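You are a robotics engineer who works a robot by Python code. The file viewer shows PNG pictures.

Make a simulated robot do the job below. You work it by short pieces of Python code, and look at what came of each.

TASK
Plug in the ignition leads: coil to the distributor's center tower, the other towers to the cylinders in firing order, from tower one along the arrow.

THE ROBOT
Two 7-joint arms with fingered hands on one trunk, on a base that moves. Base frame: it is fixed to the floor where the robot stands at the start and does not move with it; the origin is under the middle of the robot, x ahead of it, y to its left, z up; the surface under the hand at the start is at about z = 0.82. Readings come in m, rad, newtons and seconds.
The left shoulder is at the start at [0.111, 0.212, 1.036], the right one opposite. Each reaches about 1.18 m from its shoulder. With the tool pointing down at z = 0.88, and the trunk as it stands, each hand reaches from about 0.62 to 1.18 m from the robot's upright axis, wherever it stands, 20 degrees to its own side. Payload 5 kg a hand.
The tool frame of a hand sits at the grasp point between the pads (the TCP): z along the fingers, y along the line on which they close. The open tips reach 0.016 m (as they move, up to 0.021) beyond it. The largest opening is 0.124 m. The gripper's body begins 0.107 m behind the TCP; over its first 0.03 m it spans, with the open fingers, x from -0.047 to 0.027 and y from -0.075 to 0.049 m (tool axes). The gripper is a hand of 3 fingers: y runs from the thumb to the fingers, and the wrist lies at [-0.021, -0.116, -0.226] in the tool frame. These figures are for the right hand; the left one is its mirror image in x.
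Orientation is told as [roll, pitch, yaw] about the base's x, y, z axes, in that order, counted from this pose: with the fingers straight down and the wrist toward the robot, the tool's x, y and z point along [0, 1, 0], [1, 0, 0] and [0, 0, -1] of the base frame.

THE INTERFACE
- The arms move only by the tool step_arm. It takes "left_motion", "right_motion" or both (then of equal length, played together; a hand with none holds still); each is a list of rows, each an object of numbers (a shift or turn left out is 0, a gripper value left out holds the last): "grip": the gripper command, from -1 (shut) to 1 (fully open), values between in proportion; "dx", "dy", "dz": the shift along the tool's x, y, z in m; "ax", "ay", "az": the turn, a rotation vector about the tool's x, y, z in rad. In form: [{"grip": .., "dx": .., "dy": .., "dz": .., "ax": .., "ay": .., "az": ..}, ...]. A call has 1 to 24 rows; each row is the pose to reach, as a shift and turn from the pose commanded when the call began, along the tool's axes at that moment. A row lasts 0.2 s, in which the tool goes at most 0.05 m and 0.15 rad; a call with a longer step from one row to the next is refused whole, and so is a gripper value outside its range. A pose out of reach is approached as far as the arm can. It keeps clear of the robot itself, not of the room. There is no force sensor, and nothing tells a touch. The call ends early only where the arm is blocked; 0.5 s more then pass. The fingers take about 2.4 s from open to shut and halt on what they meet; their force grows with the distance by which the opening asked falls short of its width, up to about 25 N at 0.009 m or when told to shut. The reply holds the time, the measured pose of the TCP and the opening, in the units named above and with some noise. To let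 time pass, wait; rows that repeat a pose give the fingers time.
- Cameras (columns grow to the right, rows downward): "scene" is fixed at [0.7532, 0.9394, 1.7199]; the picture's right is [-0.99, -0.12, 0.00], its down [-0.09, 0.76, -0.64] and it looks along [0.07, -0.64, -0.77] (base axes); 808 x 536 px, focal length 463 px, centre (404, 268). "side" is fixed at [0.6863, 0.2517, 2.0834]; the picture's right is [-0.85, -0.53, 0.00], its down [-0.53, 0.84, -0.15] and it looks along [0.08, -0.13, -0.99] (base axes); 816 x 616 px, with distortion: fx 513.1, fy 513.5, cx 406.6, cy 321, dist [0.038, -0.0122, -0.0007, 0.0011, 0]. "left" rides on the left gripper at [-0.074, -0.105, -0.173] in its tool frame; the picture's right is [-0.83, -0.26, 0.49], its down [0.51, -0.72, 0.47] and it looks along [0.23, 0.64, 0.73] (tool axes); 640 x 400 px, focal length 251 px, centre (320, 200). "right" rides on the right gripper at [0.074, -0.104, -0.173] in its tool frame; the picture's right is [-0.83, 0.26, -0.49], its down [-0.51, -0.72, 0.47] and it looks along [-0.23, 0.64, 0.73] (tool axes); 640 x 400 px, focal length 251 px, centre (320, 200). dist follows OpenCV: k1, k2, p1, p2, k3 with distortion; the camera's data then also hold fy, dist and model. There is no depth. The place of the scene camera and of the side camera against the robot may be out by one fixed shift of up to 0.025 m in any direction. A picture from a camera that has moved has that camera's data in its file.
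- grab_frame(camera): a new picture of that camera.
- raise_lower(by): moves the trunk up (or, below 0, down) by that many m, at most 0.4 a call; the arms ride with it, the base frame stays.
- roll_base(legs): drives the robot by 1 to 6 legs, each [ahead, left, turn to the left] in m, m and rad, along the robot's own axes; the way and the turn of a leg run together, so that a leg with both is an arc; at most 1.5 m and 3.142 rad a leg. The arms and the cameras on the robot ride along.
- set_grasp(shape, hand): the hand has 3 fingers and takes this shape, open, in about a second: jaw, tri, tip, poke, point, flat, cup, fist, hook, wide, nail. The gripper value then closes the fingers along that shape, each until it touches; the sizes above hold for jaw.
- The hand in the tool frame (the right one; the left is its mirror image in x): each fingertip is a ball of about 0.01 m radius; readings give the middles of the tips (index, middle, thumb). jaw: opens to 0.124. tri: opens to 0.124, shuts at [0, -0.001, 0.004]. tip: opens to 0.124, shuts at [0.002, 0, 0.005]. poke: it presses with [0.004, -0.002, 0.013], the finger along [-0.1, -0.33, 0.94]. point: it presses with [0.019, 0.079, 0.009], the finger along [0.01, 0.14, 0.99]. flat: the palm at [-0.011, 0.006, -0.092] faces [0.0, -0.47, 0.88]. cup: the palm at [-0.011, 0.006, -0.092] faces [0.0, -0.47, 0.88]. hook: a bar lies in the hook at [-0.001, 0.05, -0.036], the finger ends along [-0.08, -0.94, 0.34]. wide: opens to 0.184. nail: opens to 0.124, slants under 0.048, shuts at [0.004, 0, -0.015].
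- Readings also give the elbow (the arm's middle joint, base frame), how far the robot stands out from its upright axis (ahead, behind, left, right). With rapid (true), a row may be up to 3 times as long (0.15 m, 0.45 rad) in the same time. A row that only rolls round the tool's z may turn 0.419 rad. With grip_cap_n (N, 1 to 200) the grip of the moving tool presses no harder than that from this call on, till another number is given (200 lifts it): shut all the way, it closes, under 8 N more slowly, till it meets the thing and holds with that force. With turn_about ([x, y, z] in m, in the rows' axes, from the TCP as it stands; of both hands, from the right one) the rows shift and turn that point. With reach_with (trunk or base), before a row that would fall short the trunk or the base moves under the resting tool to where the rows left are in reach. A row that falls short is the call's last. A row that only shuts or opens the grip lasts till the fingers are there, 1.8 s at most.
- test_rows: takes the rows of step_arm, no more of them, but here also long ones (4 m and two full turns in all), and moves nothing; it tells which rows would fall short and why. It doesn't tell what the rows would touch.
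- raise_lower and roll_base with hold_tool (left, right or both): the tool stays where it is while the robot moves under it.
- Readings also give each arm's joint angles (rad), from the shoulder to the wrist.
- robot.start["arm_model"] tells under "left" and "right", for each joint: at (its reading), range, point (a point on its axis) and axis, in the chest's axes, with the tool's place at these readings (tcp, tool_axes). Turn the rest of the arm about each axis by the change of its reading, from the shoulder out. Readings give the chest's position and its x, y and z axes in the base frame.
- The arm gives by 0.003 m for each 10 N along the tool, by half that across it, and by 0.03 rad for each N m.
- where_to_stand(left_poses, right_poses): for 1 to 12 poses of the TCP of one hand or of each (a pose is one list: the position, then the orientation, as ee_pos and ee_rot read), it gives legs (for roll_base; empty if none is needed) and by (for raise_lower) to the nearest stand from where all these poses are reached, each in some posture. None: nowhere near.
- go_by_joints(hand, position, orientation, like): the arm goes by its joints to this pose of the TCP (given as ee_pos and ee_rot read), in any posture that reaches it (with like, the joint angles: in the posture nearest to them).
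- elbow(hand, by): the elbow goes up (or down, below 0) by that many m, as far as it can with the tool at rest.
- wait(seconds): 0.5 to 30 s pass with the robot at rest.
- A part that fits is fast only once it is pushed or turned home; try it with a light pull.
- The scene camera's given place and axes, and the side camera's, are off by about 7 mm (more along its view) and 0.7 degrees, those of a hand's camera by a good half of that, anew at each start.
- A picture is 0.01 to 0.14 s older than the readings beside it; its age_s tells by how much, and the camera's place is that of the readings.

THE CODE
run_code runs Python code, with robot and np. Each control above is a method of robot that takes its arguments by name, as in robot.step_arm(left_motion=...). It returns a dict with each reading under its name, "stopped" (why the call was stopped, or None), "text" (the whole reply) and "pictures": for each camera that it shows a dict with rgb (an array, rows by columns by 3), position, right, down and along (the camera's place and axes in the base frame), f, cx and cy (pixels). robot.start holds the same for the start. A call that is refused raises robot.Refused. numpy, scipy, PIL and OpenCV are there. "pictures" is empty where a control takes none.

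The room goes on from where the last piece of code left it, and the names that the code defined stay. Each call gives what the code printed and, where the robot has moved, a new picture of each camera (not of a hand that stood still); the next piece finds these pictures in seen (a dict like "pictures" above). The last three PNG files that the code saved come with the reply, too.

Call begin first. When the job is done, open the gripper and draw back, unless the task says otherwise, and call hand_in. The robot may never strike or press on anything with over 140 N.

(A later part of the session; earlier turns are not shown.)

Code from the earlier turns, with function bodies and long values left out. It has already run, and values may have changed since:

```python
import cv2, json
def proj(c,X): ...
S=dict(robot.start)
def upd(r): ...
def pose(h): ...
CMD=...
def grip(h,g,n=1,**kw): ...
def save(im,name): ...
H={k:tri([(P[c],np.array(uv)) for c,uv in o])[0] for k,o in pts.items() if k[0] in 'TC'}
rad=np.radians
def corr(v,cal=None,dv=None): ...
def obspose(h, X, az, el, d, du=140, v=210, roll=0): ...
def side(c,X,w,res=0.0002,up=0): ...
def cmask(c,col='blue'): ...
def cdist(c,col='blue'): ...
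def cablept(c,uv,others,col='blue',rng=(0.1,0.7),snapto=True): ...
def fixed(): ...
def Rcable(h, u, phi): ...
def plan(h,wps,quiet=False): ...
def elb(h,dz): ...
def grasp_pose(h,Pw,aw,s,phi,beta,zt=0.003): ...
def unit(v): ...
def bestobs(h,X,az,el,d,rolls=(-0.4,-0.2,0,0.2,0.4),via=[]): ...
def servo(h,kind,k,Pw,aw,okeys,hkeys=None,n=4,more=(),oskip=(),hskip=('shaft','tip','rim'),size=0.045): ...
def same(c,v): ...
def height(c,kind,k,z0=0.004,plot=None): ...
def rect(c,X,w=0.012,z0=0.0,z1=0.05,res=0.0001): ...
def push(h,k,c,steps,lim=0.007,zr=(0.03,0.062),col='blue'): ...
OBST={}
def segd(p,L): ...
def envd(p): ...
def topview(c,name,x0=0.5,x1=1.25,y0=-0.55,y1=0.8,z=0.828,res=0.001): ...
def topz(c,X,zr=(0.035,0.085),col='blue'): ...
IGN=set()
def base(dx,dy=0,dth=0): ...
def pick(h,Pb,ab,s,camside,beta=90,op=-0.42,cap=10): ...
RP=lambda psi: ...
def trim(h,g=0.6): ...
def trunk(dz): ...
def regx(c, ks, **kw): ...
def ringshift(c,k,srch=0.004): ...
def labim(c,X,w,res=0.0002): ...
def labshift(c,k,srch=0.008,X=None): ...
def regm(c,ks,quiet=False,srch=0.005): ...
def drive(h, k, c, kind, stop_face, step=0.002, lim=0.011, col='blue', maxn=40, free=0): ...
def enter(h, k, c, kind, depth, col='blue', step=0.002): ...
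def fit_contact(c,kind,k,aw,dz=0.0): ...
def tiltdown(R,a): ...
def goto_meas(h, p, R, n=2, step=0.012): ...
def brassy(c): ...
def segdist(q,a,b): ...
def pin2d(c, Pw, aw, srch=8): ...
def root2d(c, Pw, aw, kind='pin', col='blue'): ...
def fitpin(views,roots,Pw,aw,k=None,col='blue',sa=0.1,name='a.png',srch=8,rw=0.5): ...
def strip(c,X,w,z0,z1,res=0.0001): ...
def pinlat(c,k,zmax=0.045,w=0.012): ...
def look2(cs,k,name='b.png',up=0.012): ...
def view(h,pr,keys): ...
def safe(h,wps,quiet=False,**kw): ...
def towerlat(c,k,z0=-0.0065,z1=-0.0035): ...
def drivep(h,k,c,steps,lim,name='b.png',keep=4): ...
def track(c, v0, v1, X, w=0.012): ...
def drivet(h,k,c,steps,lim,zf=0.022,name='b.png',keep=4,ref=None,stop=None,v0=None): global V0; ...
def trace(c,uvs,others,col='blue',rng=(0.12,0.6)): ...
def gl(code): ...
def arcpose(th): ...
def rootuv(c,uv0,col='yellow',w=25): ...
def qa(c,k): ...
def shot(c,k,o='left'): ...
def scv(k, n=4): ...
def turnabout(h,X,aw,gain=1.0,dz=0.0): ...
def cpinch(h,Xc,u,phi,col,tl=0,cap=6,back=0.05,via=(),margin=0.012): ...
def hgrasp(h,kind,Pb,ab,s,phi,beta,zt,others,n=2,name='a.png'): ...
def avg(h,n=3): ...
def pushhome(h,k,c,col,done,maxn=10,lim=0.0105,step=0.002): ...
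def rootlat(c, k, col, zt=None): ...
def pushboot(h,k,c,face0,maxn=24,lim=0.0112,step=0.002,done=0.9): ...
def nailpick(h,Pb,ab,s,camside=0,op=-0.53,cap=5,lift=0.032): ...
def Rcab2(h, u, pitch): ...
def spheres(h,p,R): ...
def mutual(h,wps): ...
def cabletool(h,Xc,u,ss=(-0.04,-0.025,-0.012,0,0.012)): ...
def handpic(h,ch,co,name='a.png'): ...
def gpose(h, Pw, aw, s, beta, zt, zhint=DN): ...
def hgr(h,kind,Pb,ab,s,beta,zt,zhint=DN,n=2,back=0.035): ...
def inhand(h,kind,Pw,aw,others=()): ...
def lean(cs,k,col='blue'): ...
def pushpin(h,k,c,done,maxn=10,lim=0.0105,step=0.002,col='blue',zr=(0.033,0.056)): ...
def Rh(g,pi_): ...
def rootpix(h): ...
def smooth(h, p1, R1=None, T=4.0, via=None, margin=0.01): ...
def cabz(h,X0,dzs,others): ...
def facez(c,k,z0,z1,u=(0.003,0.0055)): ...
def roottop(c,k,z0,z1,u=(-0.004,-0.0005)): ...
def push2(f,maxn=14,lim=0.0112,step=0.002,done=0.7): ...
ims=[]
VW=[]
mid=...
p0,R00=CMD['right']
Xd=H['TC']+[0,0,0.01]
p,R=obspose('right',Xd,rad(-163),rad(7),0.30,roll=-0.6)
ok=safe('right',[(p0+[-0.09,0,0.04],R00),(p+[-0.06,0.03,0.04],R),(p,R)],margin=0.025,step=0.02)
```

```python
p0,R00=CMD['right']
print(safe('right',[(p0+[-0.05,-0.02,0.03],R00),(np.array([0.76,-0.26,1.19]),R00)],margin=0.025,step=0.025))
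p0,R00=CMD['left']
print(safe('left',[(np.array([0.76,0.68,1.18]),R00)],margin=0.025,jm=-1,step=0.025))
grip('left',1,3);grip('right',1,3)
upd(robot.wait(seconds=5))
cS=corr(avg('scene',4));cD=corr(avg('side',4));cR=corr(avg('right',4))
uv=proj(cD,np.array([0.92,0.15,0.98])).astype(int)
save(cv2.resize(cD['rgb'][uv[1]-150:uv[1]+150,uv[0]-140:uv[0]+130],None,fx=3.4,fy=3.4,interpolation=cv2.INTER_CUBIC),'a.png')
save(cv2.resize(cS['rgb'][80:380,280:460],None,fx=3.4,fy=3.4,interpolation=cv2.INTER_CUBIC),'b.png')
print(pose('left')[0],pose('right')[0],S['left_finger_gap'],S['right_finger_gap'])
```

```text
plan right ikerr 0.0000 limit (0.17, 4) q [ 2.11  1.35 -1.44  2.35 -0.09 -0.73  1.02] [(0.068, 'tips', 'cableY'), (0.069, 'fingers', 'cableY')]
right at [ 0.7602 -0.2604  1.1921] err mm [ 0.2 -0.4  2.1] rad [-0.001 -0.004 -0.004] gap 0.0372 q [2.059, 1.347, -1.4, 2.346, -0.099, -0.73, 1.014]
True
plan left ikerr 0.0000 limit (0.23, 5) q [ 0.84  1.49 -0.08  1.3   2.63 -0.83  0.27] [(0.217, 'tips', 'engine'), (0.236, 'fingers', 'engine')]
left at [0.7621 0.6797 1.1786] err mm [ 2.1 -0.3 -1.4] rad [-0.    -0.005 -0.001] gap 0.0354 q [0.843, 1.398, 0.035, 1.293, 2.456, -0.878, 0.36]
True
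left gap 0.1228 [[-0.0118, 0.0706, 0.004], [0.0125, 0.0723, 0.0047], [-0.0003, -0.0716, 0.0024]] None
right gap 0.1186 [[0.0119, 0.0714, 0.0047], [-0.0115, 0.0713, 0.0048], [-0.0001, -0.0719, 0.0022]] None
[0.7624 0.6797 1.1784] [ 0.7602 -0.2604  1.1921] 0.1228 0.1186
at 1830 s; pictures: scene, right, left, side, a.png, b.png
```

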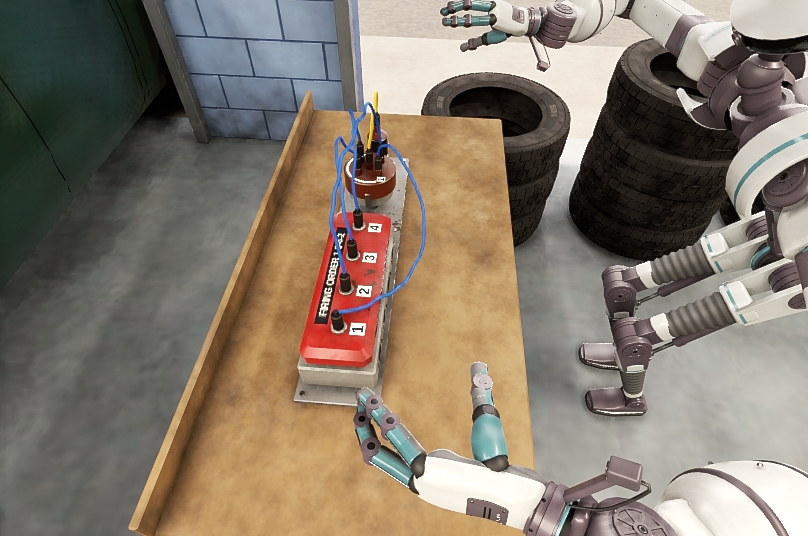

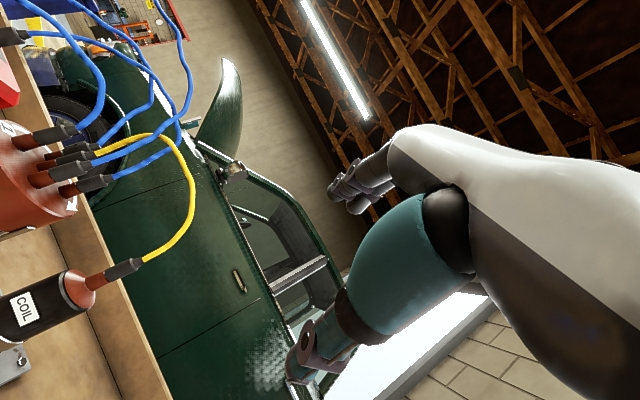

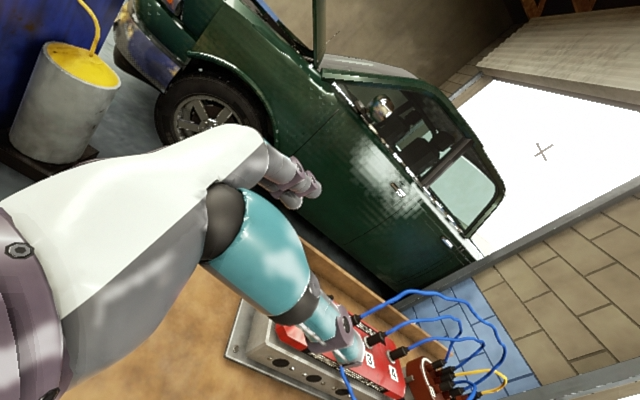

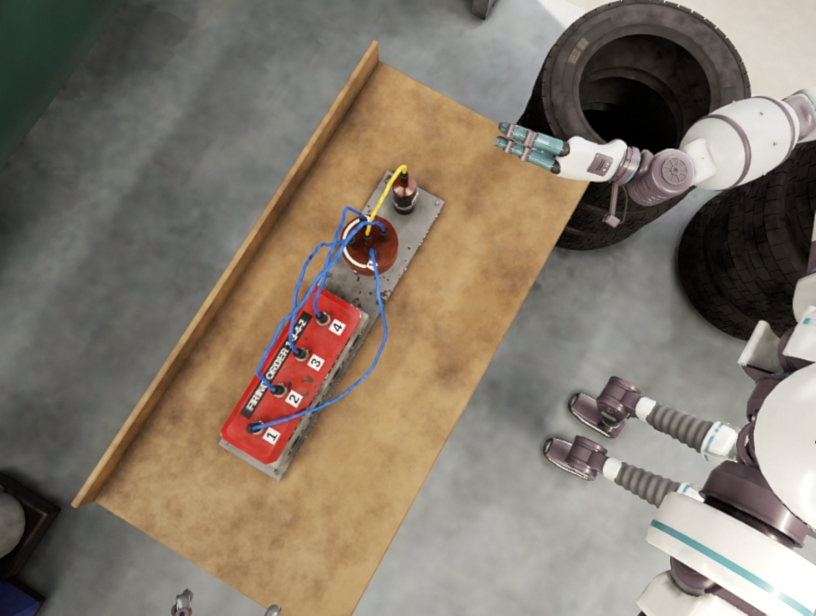

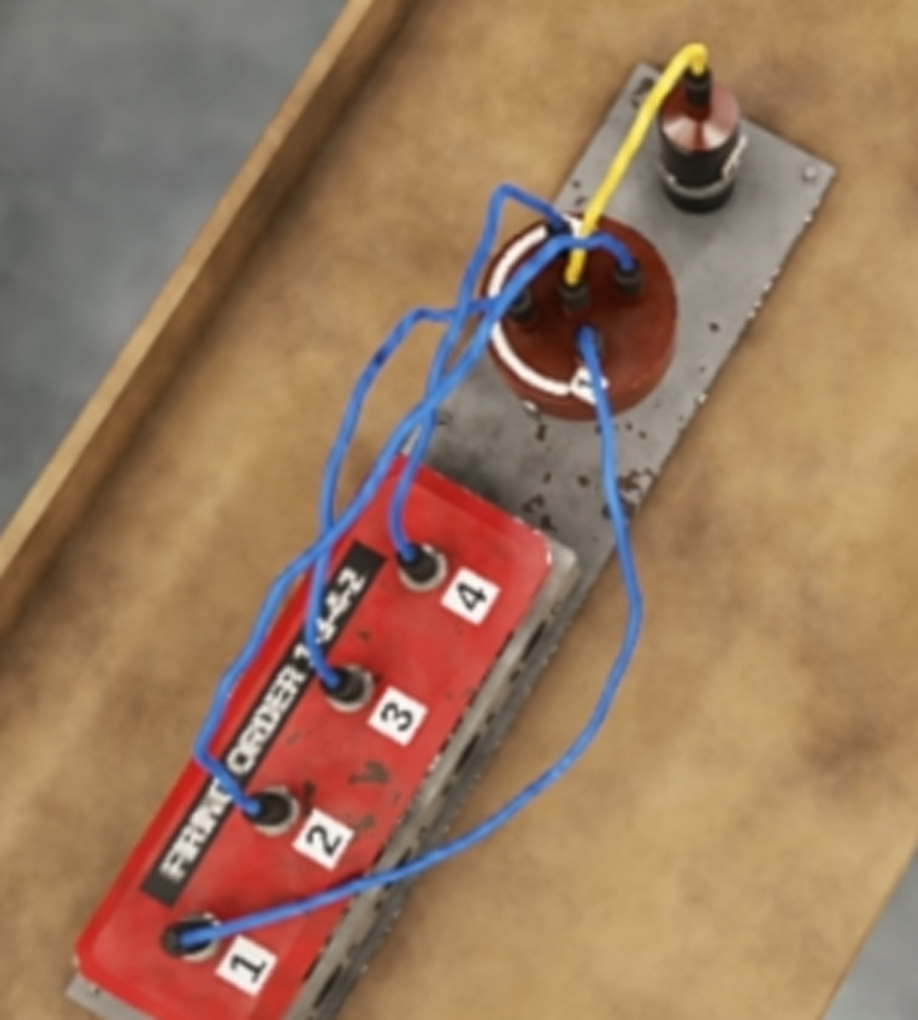

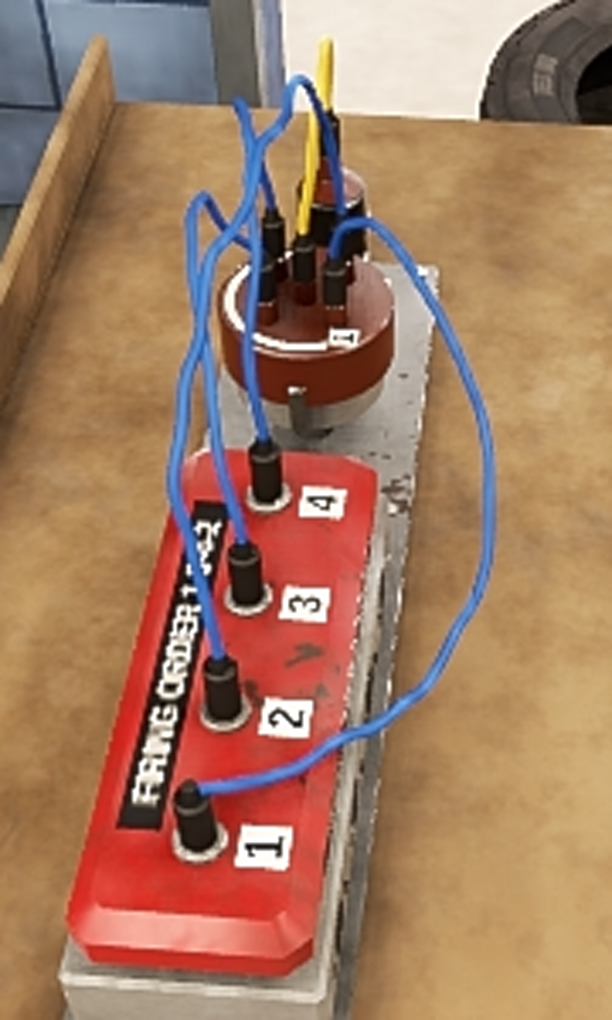

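Request:
hand_in()

```text
Handed in.
```

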